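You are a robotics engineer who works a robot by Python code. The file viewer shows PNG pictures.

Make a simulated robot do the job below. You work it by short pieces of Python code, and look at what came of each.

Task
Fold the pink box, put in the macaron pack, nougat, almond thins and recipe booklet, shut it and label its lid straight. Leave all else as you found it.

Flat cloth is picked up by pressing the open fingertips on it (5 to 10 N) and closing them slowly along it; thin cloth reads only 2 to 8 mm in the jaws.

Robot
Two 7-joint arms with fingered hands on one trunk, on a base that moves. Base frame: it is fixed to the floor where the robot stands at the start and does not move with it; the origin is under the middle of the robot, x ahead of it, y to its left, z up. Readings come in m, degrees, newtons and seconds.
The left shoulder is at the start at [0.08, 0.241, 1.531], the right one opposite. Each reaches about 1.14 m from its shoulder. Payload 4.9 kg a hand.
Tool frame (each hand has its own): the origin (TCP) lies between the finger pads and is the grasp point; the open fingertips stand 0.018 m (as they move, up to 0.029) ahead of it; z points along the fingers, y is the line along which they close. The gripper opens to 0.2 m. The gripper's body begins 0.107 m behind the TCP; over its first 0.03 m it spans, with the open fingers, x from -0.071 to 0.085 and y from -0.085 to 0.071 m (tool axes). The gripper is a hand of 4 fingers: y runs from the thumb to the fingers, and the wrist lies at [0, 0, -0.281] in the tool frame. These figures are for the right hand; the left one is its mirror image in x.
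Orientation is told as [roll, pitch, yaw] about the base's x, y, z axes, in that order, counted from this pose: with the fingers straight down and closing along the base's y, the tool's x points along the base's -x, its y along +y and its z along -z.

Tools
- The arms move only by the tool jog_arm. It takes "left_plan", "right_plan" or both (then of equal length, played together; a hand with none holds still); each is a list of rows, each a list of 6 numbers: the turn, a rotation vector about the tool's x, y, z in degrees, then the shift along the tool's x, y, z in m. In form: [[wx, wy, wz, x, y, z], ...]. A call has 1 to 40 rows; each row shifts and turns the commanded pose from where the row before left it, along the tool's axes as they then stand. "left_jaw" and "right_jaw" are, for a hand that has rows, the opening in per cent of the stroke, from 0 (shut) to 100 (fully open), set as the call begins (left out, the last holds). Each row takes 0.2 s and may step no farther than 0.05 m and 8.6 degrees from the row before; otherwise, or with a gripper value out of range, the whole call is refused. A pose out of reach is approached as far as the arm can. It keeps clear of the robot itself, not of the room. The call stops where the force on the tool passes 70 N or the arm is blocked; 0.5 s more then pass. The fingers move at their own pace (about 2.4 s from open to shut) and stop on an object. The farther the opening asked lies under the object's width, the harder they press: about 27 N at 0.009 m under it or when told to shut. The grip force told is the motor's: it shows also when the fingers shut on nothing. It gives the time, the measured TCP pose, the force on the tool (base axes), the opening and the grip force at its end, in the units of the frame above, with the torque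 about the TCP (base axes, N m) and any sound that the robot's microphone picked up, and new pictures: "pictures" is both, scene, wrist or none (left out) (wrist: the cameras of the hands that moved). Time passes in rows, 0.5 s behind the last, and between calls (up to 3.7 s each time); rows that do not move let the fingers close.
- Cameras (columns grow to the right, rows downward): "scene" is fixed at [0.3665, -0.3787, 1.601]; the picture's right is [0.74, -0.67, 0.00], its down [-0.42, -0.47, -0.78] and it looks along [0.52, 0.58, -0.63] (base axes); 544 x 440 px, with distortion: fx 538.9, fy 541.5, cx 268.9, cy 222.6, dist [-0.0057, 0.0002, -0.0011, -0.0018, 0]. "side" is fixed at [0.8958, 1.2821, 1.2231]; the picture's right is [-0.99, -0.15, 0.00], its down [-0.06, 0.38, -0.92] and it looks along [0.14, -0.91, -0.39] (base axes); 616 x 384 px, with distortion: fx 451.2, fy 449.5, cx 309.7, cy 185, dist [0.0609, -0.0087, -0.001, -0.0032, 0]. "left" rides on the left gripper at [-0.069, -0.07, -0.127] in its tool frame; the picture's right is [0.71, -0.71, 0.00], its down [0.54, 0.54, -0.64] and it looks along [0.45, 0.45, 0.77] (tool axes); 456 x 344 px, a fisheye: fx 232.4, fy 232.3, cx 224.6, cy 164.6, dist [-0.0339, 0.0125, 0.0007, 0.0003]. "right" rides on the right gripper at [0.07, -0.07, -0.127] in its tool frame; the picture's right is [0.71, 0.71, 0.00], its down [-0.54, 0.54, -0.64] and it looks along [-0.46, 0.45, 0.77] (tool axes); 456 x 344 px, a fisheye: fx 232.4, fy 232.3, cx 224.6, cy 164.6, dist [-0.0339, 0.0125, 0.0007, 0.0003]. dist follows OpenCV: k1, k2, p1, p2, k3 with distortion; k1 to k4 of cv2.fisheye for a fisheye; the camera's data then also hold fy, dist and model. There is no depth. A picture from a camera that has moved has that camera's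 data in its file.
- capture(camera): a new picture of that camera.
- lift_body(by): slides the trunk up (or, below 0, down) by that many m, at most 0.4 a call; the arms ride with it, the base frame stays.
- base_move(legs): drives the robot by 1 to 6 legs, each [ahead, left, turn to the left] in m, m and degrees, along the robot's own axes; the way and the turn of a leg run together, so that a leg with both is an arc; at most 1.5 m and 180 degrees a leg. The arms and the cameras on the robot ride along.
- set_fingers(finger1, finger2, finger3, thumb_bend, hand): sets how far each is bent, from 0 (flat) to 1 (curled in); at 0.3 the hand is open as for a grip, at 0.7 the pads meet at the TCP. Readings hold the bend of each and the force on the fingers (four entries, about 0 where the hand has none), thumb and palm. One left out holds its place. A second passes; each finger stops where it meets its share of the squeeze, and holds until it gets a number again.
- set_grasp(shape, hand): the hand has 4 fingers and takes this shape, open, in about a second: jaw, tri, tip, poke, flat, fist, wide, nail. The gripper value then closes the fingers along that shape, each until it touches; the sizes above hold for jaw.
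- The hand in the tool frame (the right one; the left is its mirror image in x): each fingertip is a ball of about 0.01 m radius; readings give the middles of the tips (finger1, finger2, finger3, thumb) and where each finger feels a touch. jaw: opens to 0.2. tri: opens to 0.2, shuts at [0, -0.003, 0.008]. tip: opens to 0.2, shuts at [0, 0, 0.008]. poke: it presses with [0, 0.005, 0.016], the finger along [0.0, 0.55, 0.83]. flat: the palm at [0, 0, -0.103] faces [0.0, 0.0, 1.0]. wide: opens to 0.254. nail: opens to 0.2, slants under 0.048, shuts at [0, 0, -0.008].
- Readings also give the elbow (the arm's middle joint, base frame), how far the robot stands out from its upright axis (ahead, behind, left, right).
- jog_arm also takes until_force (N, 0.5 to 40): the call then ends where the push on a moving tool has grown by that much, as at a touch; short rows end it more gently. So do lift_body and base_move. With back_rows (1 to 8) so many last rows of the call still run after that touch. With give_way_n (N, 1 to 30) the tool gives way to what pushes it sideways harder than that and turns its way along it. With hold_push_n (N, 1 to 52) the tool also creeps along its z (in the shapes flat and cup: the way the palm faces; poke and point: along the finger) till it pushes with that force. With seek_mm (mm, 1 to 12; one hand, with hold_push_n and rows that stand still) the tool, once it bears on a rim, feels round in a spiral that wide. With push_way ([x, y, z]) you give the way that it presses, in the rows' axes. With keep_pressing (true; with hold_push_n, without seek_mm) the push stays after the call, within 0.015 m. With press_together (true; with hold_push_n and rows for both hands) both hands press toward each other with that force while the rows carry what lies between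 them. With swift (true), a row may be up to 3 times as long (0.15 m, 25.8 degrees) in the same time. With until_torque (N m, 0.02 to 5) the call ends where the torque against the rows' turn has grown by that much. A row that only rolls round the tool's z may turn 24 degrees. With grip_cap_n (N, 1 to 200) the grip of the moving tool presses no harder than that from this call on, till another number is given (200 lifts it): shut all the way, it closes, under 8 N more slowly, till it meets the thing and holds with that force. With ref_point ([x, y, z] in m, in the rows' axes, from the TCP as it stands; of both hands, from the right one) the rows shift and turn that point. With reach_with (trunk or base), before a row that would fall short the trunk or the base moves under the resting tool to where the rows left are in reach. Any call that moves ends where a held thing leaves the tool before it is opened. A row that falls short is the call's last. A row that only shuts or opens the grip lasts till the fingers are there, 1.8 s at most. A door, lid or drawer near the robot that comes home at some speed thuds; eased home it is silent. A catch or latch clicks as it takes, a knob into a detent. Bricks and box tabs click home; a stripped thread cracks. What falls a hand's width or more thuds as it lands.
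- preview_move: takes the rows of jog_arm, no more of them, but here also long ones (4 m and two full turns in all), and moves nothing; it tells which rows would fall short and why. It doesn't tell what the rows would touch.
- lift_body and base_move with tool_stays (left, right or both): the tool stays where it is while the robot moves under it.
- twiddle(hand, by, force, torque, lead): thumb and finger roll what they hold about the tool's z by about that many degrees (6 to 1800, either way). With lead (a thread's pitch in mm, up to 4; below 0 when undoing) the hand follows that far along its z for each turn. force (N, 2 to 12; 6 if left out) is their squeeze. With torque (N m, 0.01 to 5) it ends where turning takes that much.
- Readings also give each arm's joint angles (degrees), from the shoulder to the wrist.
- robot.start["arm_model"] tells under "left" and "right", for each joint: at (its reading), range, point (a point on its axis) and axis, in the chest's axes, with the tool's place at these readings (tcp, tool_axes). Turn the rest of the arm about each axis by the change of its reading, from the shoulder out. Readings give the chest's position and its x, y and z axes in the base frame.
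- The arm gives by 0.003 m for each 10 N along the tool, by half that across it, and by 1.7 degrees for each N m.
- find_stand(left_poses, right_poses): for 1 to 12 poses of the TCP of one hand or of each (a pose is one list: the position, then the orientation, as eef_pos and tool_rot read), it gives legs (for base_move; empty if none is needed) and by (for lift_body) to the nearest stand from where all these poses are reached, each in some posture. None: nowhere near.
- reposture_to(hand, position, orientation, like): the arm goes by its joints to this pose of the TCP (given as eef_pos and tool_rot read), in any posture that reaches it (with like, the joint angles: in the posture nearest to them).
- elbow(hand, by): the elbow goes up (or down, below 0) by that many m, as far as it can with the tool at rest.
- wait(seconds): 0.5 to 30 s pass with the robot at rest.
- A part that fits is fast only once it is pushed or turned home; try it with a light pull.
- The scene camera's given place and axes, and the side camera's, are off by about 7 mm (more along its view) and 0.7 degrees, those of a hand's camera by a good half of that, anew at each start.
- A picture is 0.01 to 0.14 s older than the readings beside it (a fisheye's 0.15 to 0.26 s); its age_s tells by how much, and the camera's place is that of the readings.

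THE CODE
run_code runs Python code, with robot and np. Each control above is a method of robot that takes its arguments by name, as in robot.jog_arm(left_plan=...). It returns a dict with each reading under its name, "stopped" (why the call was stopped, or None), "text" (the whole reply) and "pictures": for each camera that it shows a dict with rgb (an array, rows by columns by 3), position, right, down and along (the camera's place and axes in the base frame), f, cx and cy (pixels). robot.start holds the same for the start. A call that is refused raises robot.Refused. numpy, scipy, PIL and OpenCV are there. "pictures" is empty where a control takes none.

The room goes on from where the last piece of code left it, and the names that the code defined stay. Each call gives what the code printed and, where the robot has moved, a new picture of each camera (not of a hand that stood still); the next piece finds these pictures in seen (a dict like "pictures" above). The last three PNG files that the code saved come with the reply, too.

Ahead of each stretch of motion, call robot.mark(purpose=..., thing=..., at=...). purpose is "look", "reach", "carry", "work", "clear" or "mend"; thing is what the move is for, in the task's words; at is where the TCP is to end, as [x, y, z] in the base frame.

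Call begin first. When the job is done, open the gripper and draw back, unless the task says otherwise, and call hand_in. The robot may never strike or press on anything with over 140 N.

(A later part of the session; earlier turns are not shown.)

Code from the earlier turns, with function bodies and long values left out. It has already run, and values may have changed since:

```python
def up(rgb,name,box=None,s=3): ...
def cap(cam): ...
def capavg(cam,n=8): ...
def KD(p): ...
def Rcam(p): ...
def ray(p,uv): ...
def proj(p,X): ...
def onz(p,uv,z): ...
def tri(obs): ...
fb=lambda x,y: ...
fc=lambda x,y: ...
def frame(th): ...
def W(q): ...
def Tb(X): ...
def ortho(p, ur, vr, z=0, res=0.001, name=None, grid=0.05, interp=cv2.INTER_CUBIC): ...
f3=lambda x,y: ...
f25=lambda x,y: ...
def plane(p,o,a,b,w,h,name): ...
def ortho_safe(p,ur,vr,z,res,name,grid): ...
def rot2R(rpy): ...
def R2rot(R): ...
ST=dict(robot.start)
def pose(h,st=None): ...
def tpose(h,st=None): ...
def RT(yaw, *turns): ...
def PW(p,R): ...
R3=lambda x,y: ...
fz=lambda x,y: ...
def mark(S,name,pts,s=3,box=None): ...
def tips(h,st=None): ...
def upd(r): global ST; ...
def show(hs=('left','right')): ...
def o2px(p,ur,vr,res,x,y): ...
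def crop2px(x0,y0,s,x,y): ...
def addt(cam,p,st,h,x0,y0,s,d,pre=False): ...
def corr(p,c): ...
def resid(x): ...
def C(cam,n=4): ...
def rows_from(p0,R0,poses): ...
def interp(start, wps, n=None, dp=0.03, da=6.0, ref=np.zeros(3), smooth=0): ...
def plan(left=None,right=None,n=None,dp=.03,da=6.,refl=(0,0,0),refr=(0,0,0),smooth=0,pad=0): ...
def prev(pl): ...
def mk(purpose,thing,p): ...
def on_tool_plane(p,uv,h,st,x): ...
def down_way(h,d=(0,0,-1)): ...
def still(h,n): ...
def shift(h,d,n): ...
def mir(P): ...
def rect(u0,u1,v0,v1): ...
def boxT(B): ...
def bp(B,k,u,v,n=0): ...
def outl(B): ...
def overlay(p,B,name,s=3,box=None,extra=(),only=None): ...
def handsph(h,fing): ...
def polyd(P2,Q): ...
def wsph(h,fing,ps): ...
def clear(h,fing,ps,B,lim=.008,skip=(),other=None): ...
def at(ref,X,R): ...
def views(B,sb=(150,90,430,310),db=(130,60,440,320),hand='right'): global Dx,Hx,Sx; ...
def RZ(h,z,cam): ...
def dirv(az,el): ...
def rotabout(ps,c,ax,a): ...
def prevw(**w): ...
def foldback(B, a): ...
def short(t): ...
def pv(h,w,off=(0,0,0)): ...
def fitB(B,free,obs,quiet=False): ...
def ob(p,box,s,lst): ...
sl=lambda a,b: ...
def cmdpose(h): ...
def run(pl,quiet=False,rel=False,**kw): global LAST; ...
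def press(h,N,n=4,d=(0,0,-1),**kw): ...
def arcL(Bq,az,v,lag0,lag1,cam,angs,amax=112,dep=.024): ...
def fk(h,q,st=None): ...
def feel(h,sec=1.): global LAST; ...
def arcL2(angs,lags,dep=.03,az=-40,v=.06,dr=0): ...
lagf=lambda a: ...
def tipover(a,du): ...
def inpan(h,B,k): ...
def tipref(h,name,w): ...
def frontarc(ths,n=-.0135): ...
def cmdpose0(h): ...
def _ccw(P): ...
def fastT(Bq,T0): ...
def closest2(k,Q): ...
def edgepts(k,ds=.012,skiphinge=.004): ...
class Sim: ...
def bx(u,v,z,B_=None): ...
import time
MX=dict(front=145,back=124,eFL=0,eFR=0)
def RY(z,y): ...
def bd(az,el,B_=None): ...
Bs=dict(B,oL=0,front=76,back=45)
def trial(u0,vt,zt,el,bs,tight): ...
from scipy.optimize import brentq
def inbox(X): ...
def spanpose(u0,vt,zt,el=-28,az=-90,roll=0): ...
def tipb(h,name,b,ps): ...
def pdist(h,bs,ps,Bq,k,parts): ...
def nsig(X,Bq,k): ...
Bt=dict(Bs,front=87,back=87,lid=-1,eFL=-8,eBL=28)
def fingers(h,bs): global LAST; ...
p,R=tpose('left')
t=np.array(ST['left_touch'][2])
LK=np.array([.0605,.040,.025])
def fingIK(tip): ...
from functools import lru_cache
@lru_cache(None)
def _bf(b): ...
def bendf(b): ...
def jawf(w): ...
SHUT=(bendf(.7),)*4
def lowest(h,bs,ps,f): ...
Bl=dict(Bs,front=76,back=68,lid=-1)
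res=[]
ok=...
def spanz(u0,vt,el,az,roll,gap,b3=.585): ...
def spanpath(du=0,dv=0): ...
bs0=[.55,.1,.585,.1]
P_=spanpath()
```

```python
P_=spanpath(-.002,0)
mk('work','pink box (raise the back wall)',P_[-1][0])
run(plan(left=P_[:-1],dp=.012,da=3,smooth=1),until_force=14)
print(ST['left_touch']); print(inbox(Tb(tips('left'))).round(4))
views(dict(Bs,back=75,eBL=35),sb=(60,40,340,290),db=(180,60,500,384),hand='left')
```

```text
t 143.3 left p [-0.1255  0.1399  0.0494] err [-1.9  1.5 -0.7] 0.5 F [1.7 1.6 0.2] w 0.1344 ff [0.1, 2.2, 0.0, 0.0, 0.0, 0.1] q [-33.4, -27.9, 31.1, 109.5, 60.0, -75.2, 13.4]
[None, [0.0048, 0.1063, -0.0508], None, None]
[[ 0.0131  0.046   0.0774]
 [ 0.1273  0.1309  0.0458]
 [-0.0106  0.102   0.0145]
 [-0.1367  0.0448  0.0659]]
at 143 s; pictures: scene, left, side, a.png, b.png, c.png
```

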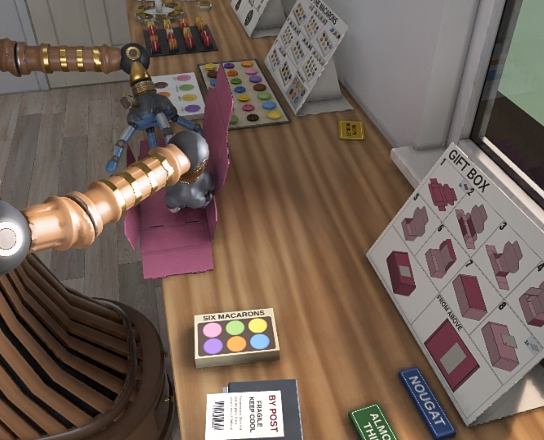

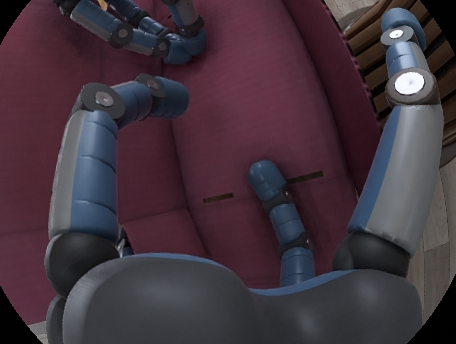

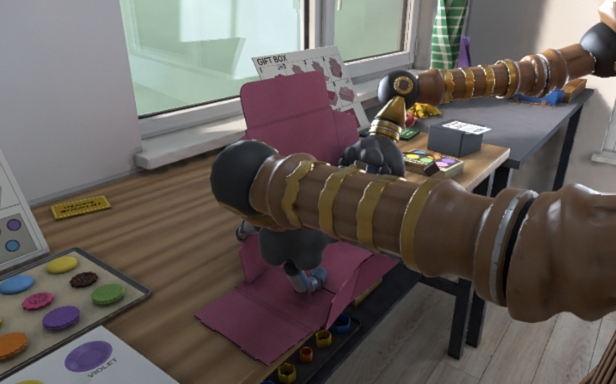

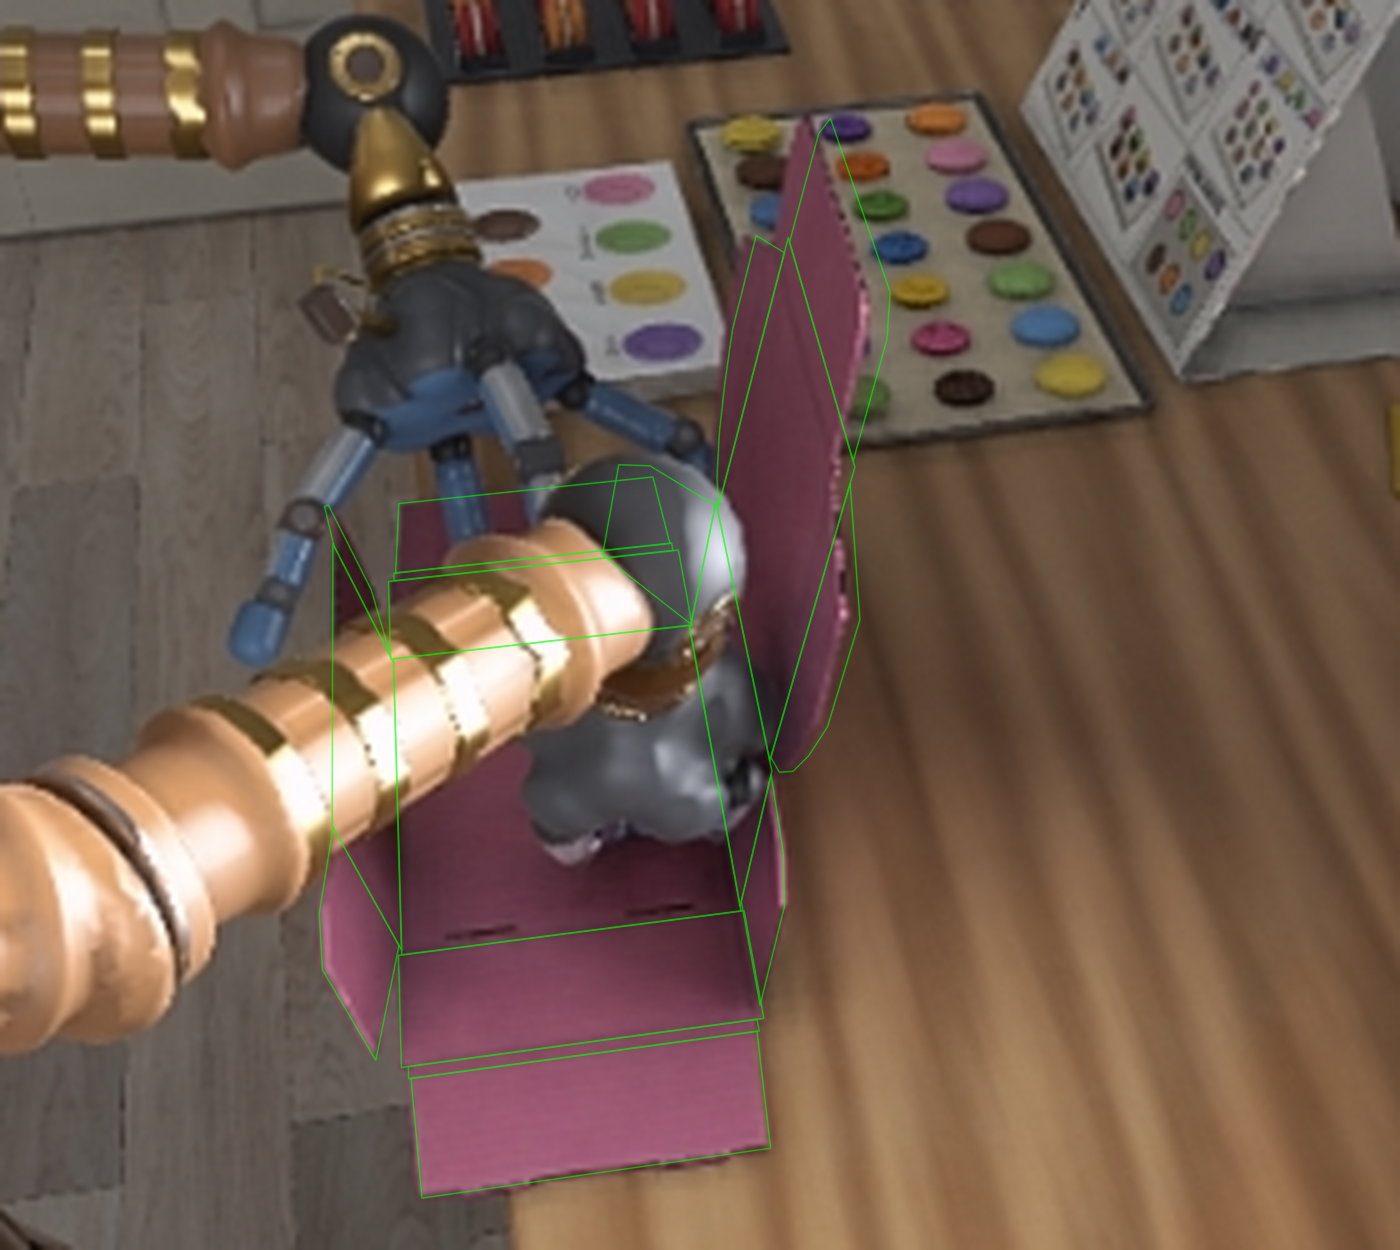

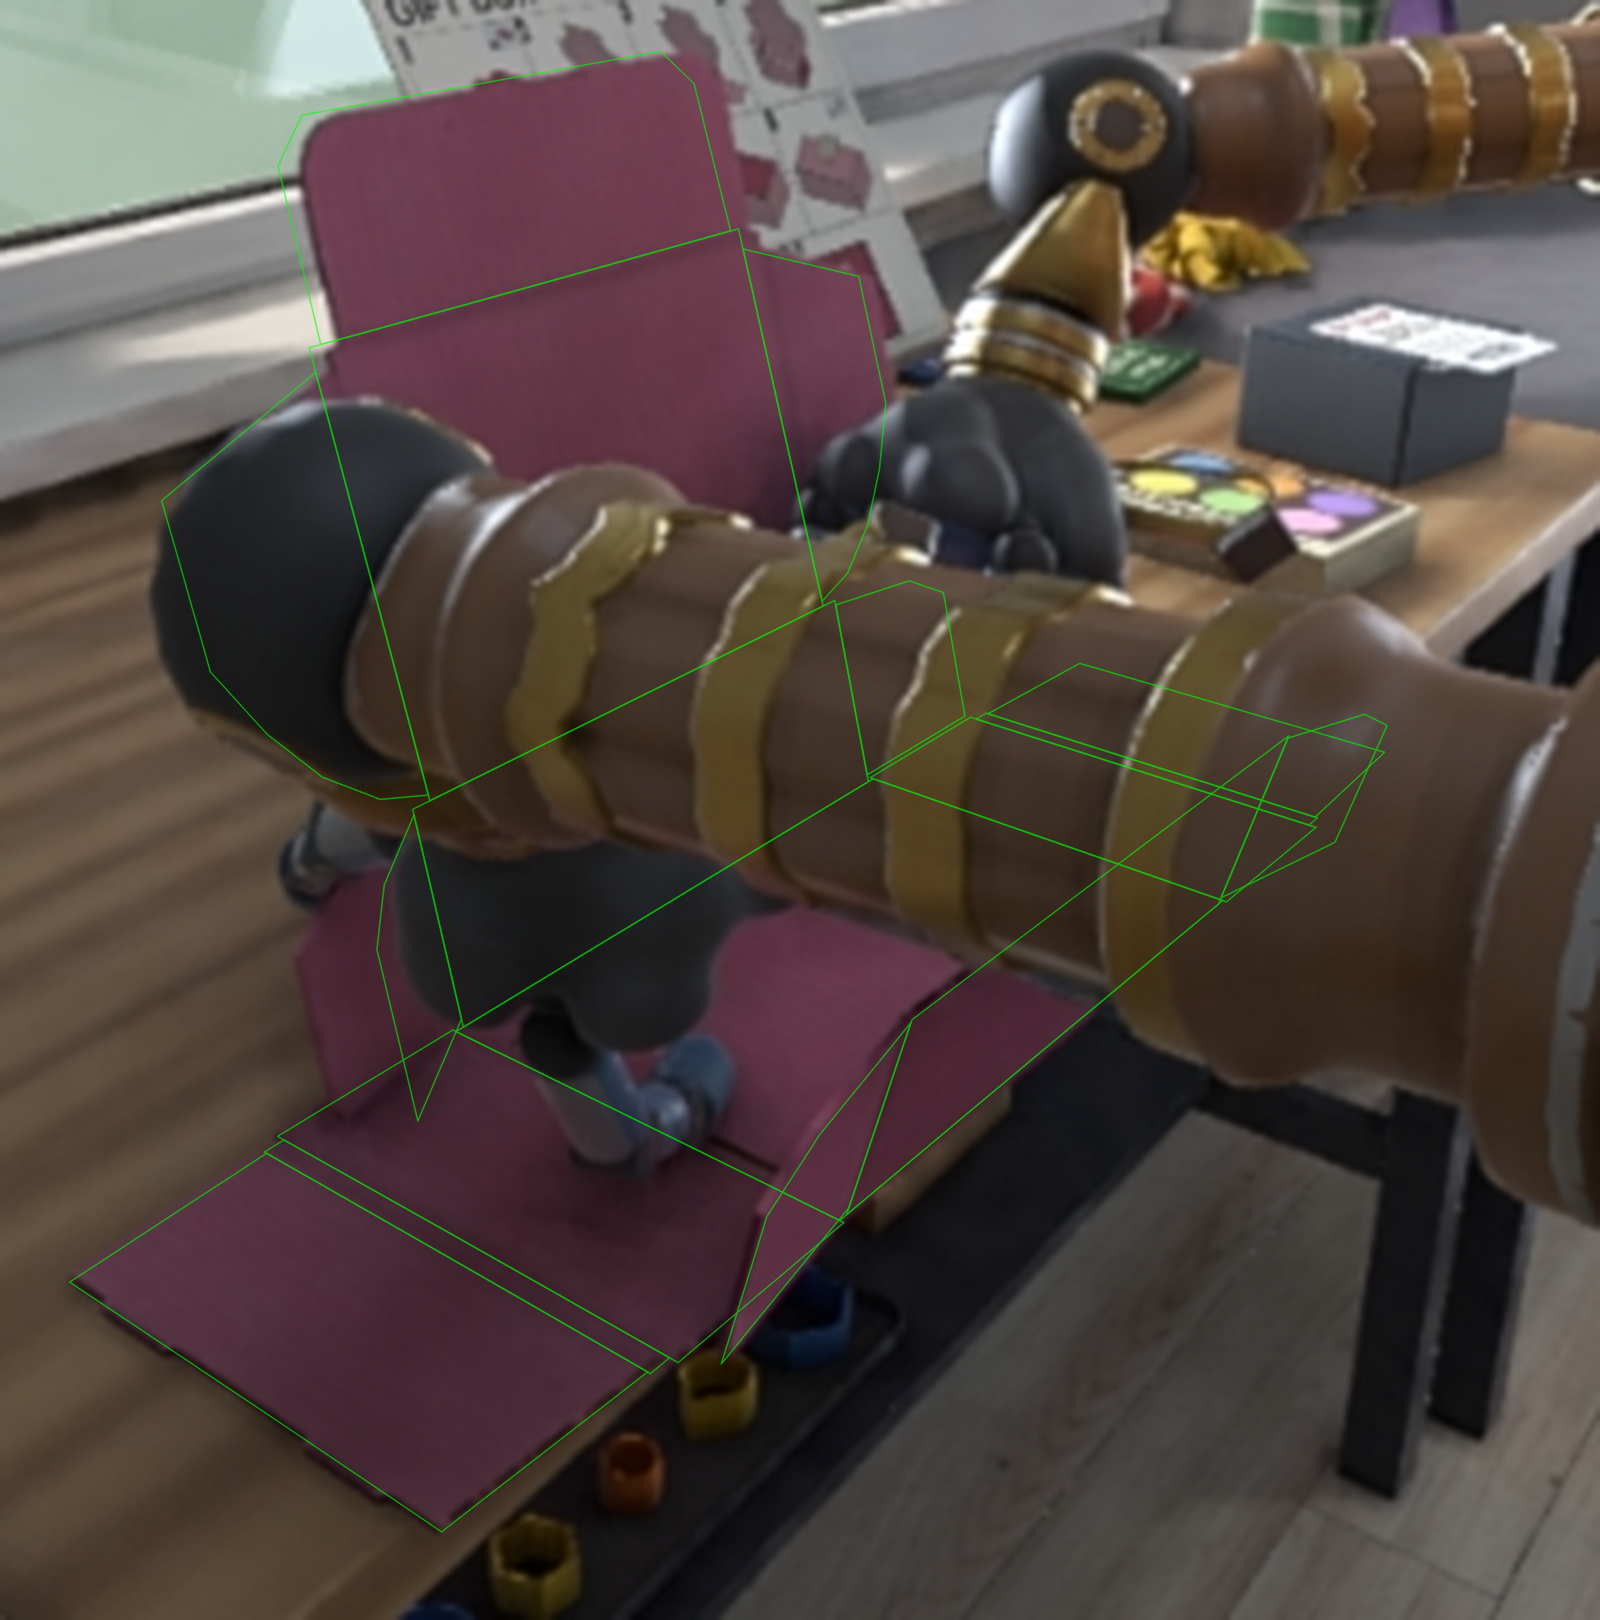

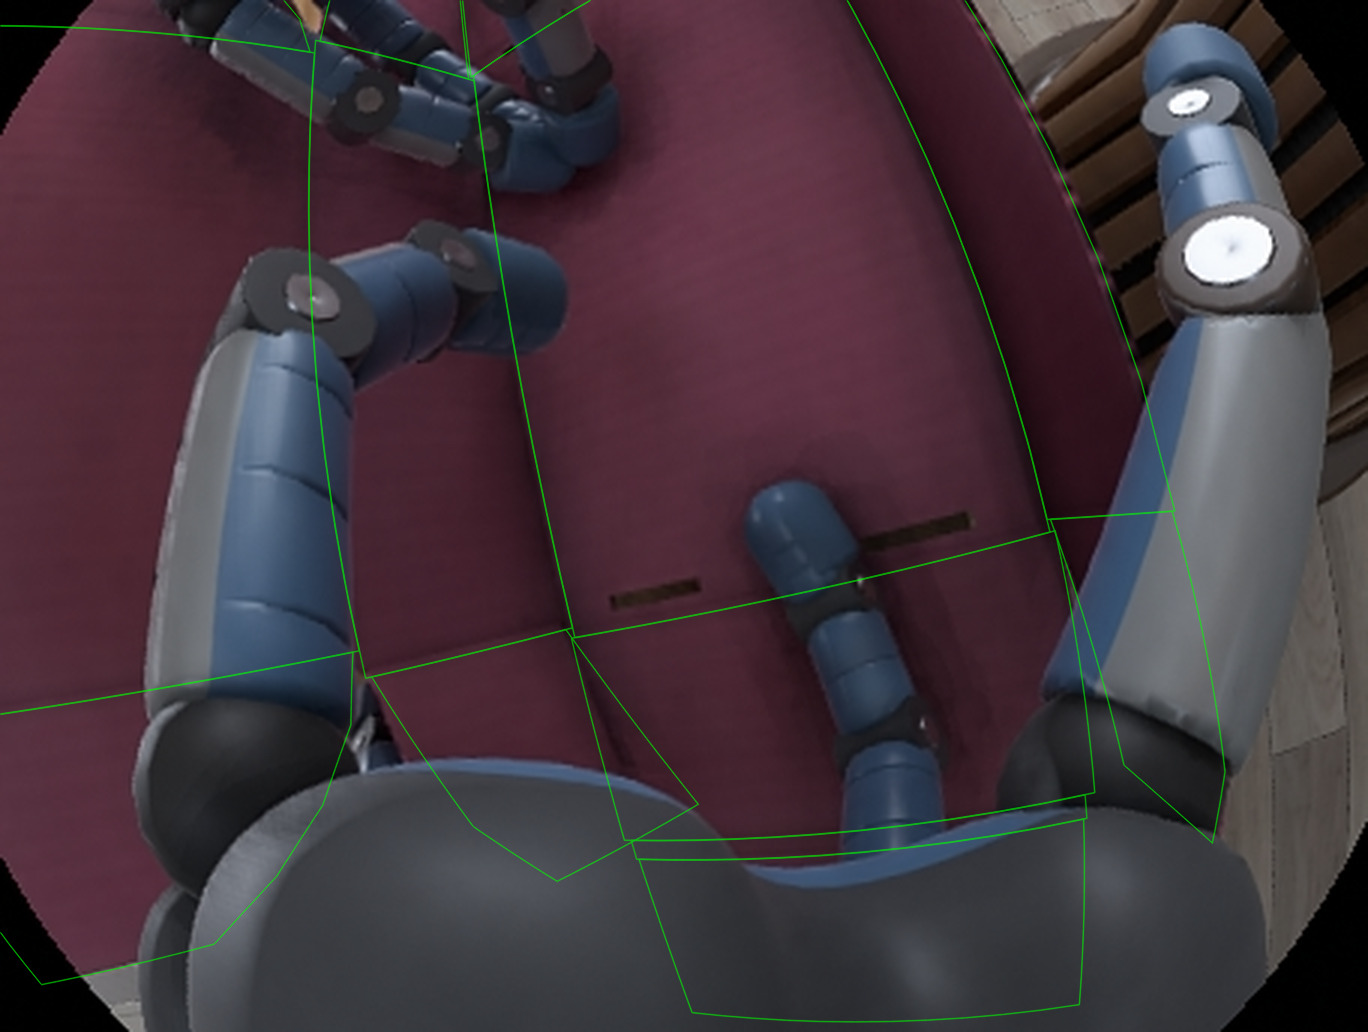

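```python
mk('work','pink box (hold its floor down)',P_[-1][0])
press('left',24,n=6)
print(ST['left_touch'],ST['left_bend'],ST['left_fingertips']); print(inbox(Tb(tips('left'))).round(4)); p,R=tpose('left'); print([None if t is None else inbox(p+R@np.array(t)).round(4) for t in ST['left_touch']])
```

```text
t 144.8 left p [-0.1254  0.1416  0.0448] err [ 0.1  1.7 -4.6] 1.8 F [-1.7  2.3 24.1] w 0.1344 ff [0.0, 7.9, 15.8, 0.1, 0.0, 0.0] q [-33.3, -28.1, 30.4, 109.6, 58.2, -74.2, 13.8]
[None, [0.0039, 0.1058, -0.0533], [0.0642, 0.0, -0.0027], None] [0.55, 0.11, 0.59, 0.14] [[-0.0471, 0.0004, 0.0086], [-0.002, 0.1371, -0.0088], [0.0358, -0.0003, 0.0083], [0.0003, -0.141, -0.0092]]
[[ 0.0132  0.0469  0.0718]
 [ 0.1272  0.1323  0.0448]
 [-0.0095  0.1016  0.0138]
 [-0.1365  0.045   0.059 ]]
[None, array([0.0876, 0.1564, 0.0739]), array([-0.0189,  0.1279,  0.0016]), None]
at 145 s; pictures: scene, left, side
```

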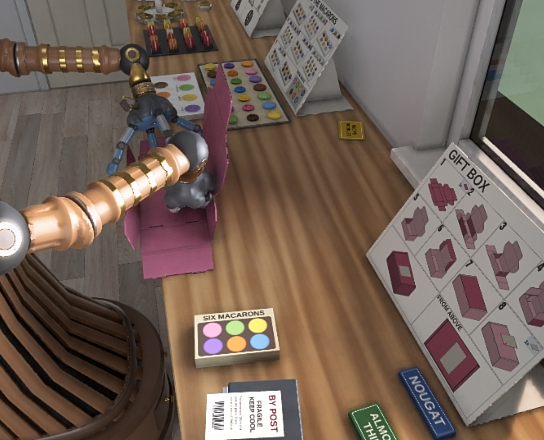

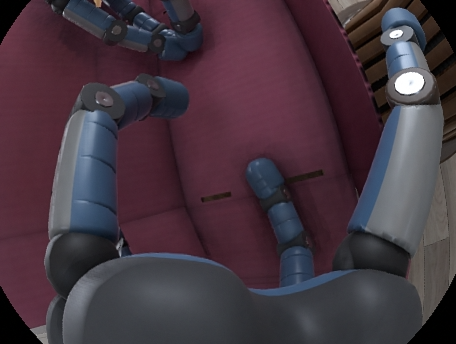

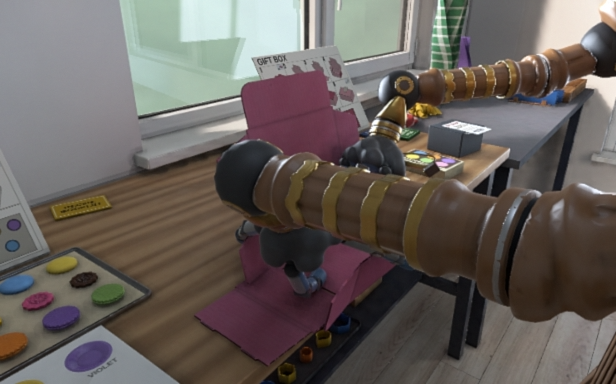

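```python
Bn=dict(Bs,back=76,lid=0,eBL=12)
ps=tpose('left'); c=Tb(tips('left'))[2]; bsn=[.55,.11,.595,.1]
for a in (0,4,7):
    q=rotabout(ps,c,bd(5,0),a); print(a,q[1][:,2],clear('left',[bendf(b) for b in bsn],q,Bn,.012,other=('right',SHUT,tpose('right'))))
    print('   tight',clear('left',[bendf(b) for b in [.55,.36,.595,.33]],q,dict(Bn,back=87,front=87,eBL=15),.012),inbox(tipb('left','f2',.36,q)))
```

```text
0 [ 0.1601 -0.6872 -0.7086] ['f31-base(in) 1', 'f32-base(in) -0', 'th0-front(out) 8', 'th1-front(out) 7', 'f20-eBL(in) -1', 'f21-eBL(out) -9', 'f22-eBL(out) 9', 'f21-wL(in) 10', 'f31-oL(in) 1', 'f32-oL(in) 1', 'f31-table 3', 'f32-table 2']
   tight ['f31-base(in) 1', 'f32-base(in) -0', 'th0-front(out) 10', 'th1-front(out) 6', 'th2-front(out) 4', 'f21-back(out) -2', 'f22-back(out) -4', 'f20-eBL(out) -6', 'f21-eBL(out) -8', 'f22-eBL(out) -4', 'f20-wL(in) 7', 'f21-wL(in) 7', 'f31-oL(in) 1', 'f32-oL(in) 1', 'f31-table 3', 'f32-table 2'] [0.09   0.109  0.0341]
4 [ 0.1578 -0.6361 -0.7553] ['f31-base(in) 3', 'f32-base(in) 0', 'th0-front(out) 7', 'th1-front(out) 6', 'f20-eBL(in) 2', 'f21-eBL(out) -9', 'f22-eBL(out) 8', 'f20-wL(in) 10', 'f21-wL(in) 5', 'f31-oL(in) 3', 'f32-oL(in) 2', 'f31-table 5', 'f32-table 2']
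   tight ['f31-base(in) 3', 'f32-base(in) 0', 'th0-front(out) 9', 'th1-front(out) 6', 'th2-front(out) 4', 'f21-back(out) -4', 'f22-back(out) -4', 'f20-eBL(out) -4', 'f21-eBL(out) -8', 'f22-eBL(out) -4', 'f20-wL(in) 2', 'f21-wL(in) 2', 'f31-oL(in) 3', 'f32-oL(in) 2', 'f31-table 5', 'f32-table 2'] [0.0901 0.1076 0.034 ]
7 [ 0.156  -0.5958 -0.7879] ['f31-base(in) 4', 'f32-base(in) 0', 'th0-front(out) 7', 'th1-front(out) 5', 'f21-back(out) 10', 'f20-eBL(in) 4', 'f21-eBL(out) -8', 'f22-eBL(out) 8', 'f20-wL(in) 8', 'f21-wL(in) 2', 'f31-oL(in) 4', 'f32-oL(in) 3', 'f31-table 6', 'f32-table 2']
   tight ['f31-base(in) 4', 'f32-base(in) 0', 'th0-front(out) 9', 'th1-front(out) 6', 'th2-front(out) 4', 'f21-back(out) -4', 'f22-back(out) -4', 'f20-eBL(out) -3', 'f21-eBL(out) -8', 'f22-eBL(out) -4', 'f21-lid(out) 11', 'f20-wL(in) -2', 'f21-wL(in) -2', 'f31-oL(in) 4', 'f32-oL(in) 3', 'f31-table 6', 'f32-table 2'] [0.0902 0.1066 0.0338]
at 145 s; pictures: none, as the robot has not moved
```

```python
pl={'left':[rotabout(ps,c,bd(5,0),a) for a in (1.5,3,4.5,5.5,5.5,5.5)]}
run(pl,rel=True,hold_push_n=26,push_way=down_way('left'),keep_pressing=True)
def touches(h):
    p,R=tpose(h); print('touch',[None if t is None else inbox(p+R@np.array(t)).round(4) for t in ST.get(h+'_touch',[])],ST[h+'_finger forces'])
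touches('left'); print(inbox(Tb(tips('left'))).round(4))
Sx=C('scene'); overlay(Sx,Bn,'a.png',5,(60,40,340,290))
```

```text
t 146.3 left p [-0.1249  0.1384  0.039 ] err [ 0.4 -0.3 -3.9] 0.8 F [-2.1  1.6 24.1] w 0.1344 ff [0.0, 6.2, 18.9, 0.0, 0.0, 0.0] q [-34.0, -28.0, 28.4, 111.8, 51.1, -74.0, 18.8]
touch [None, array([0.0876, 0.1506, 0.0744]), array([-0.018 ,  0.1272,  0.0014]), None] [0.0, 6.2, 18.9, 0.0, 0.0, 0.0]
[[ 0.0145  0.0416  0.0623]
 [ 0.1266  0.1311  0.0398]
 [-0.0085  0.1016  0.0107]
 [-0.1354  0.0399  0.0522]]
at 146 s; pictures: scene, left, side, a.png
```

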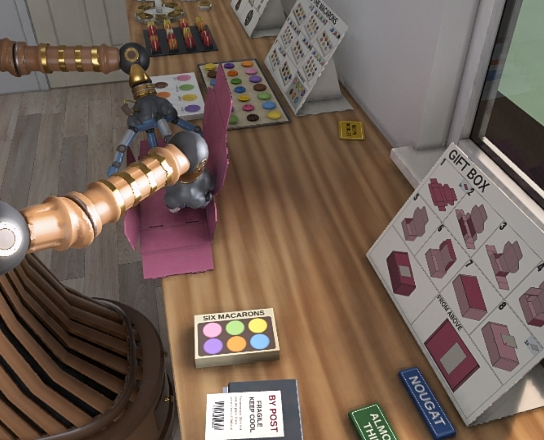

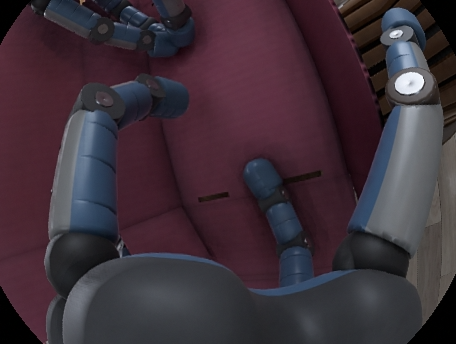

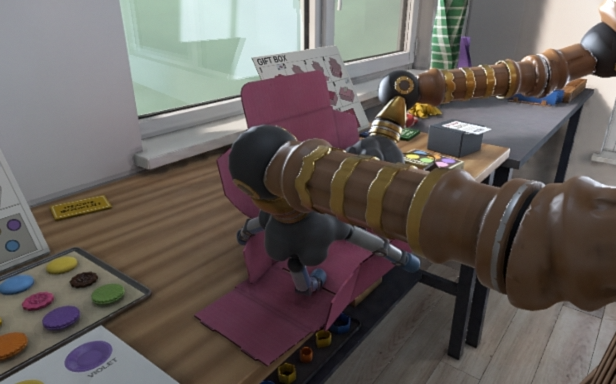

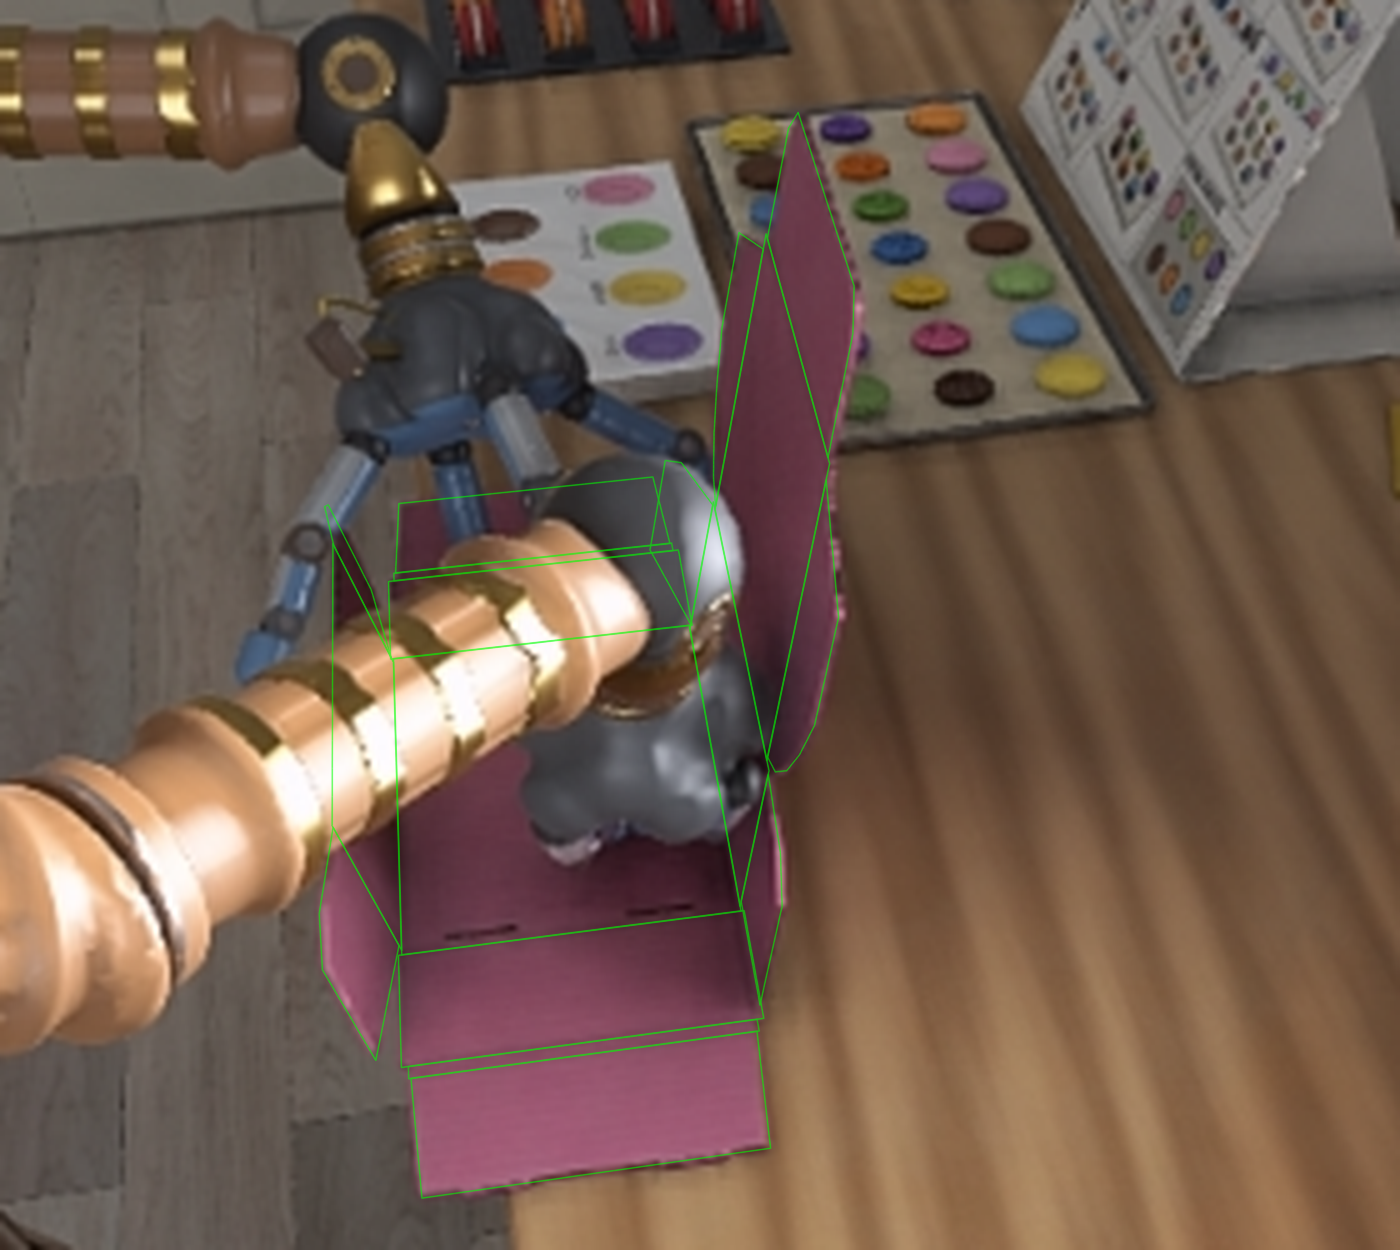

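```python
Bn=dict(Bs,back=76,lid=0,eBL=15,front=76)
class Sim2(Sim):
    lo={}
    def mom(s,k,a):
        m,kk=Sim.mom(s,k,a)
        if k in s.lo and a<s.lo[k]: return m-(s.lo[k]-a)*.2,kk+.2
        return m,kk
def cone(u,v,z,az,el,h='right',cam=None): return at([0,0,.008],bx(u,v,z),RZ(h,bd(az,el),bd(180,0) if cam is None else cam))
C7=[.7]*4
backw=[cone(.025,-.075,.04,95,-52),cone(.03,-.15,.045,95,-42),cone(.06,-.215,.04,97,-33),cone(.105,-.222,.036,100,-30),cone(.122,-.19,.035,100,-30),
       cone(.095,-.178,.035,100,-30),cone(.065,-.178,.035,98,-30),cone(.04,-.163,.038,96,-31),cone(.025,-.135,.042,94,-32),cone(.022,-.105,.045,92,-34),cone(.03,-.082,.045,90,-36)]
frontw=[cone(.015,-.12,.048,90,-36),cone(-.01,-.18,.045,88,-34),cone(-.06,-.22,.04,85,-32),cone(-.11,-.222,.036,80,-30),cone(-.128,-.19,.033,80,-30),
       cone(-.095,-.178,.033,80,-30),cone(-.065,-.178,.033,80,-31),cone(-.04,-.163,.036,80,-33),cone(-.027,-.135,.04,80,-36),cone(-.025,-.105,.043,80,-40),cone(-.035,-.078,.043,80,-44),cone(-.03,-.11,.055,78,-44),cone(-.05,-.17,.07,75,-40)]
s=Sim2(Bn,dict(MX,eBL=20),['front','back','lid','eFR','eBR','wR'],pairs=[('eFR','oR'),('eFR','base'),('eBR','oR'),('eBR','base'),('eFR','eBR'),('eBR','eFR')],rho=8.3); s.lo={'back':76}
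t0=time.time(); s.go([{'right':(C7,ps)} for ps in [tpose('right')]+backw+frontw]); print(time.time()-t0)
for ps in backw+frontw:
    c_=clear('right',SHUT,ps,Bn,.008,skip=('eBR','eFR'),other=('left',[bendf(b) for b in bs0],tpose('left')))
    if c_: print(inbox(ps[0]),c_)
```

```text
0 front=75 back=75 lid=-2 eFR=-0 eBR=-0 wR=-1 | Rbody>wR:0.7 | F [-0.6 -0.1  0.4]
1 front=75 back=76 lid=-1 eFR=-0 eBR=-0 wR=-0 |  | F [0. 0. 0.]
2 front=75 back=76 lid=-1 eFR=-0 eBR=-0 wR=-0 |  | F [0. 0. 0.]
3 front=75 back=76 lid=-1 eFR=-0 eBR=-0 wR=-0 |  | F [0. 0. 0.]
4 front=75 back=76 lid=-1 eFR=-0 eBR=-0 wR=-0 |  | F [0. 0. 0.]
5 front=75 back=76 lid=-1 eFR=-0 eBR=-0 wR=-0 |  | F [0. 0. 0.]
6 front=75 back=76 lid=-1 eFR=-0 eBR=22 wR=-0 | Rf11>eBR:1.2 | F [ 0.9 -0.7  0.6]
7 front=75 back=76 lid=-1 eFR=-0 eBR=42 wR=-0 | Rf12>eBR:0.9 | F [ 0.9 -0.4 -0.1]
8 front=75 back=76 lid=-1 eFR=-0 eBR=65 wR=-0 | Rf12>eBR:1.1 | F [ 0.8 -0.8 -0.1]
9 front=75 back=76 lid=-1 eFR=-0 eBR=92 wR=-0 | Rf22>eBR:1.3 | F [ 0.4 -1.3 -0.1]
10 front=75 back=76 lid=-1 eFR=-0 eBR=119 wR=-0 | Rf22>eBR:1.1 | F [-0.2 -1.2 -0. ]
11 front=75 back=76 lid=-1 eFR=-0 eBR=140 wR=-0 | Rf22>eBR:1.1 | F [-0.6 -1.   0.1]
12 front=75 back=76 lid=-1 eFR=-0 eBR=104 wR=-0 | Rf22>eBR:0.5 | F [ 0.  -0.5  0. ]
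13 front=75 back=76 lid=-1 eFR=-0 eBR=73 wR=-0 |  | F [0. 0. 0.]
14 front=75 back=76 lid=-1 eFR=-0 eBR=73 wR=-0 |  | F [0. 0. 0.]
15 front=75 back=76 lid=-1 eFR=-0 eBR=73 wR=-0 |  | F [0. 0. 0.]
16 front=75 back=76 lid=-1 eFR=-0 eBR=73 wR=-0 |  | F [0. 0. 0.]
17 front=90 back=76 lid=-1 eFR=10 eBR=73 wR=-0 | Rf21>eFR:0.9 | F [-0.8 -0.6  0.1]
18 front=92 back=76 lid=-1 eFR=32 eBR=73 wR=-0 | Rf21>eFR:1.4 Rf22>eFR:1.4 eFR>oR:3.1 | F [-3.  -0.4  0.1]
19 front=88 back=76 lid=-1 eFR=61 eBR=73 wR=-0 | Rf22>eFR:1.2 | F [-1.  -0.8  0. ]
20 front=83 back=76 lid=-1 eFR=93 eBR=73 wR=-0 | Rf12>eFR:1.5 | F [-0.6 -1.5  0.1]
21 front=74 back=76 lid=-1 eFR=122 eBR=73 wR=-0 | Rf12>eFR:1.2 | F [ 0.1 -1.3  0.1]
22 front=65 back=76 lid=-1 eFR=143 eBR=73 wR=-0 | Rf11>eFR:0.5 Rf12>eFR:0.5 | F [ 0.5 -1.   0.3]
23 front=66 back=76 lid=-1 eFR=116 eBR=73 wR=-0 | Rf12>eFR:0.7 | F [ 0.5 -0.6 -0. ]
24 front=75 back=76 lid=-1 eFR=74 eBR=73 wR=-0 |  | F [0. 0. 0.]
7.440806865692139
[ 0.0254 -0.0799  0.0463] ['body-wR(in) 6']
at 146 s; pictures: none, as the robot has not moved
```

```python
backw[-1]=cone(.027,-.088,.045,90,-35)
pl=plan(right=backw,dp=.022,da=6,smooth=1); print(len(pl['right']),short(prev(pl)))
mk('work','pink box (fold the back right ear in)',backw[-1][0])
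run(pl); touches('right'); touches('left'); print(ST.get('left_still pressing with'))
views(dict(Bn,eBR=134),sb=(60,40,340,290),db=(180,60,500,384),hand='right')
```

```text
20 every row is in reach
>> ['stopped in row 18 (left hand): the held thing left the tool; the commanded pose is now the measured one']
t 150.2 right p [-0.0916 -0.1143  0.0405] err [ 13.  -76.6  -9.1] 6.0 F [ 0.5 -0.4  0.9] w 0.0 ff [0.1, 0.1, 0.0, 0.1, 0.0, 0.0] q [93.5, 38.7, -126.3, 91.0, 97.3, -59.8, -48.3]
touch [None, None, None, array([ 0.0201, -0.1807,  0.0235])] [0.1, 0.1, 0.0, 0.1, 0.0, 0.0]
touch [None, array([0.0806, 0.1563, 0.0749]), array([-0.0178,  0.1266,  0.0024]), None] [0.0, 1.5, 24.3, 0.0, 0.0, 0.0]
26
at 150 s; pictures: scene, right, left, side, a.png, b.png, c.png
```

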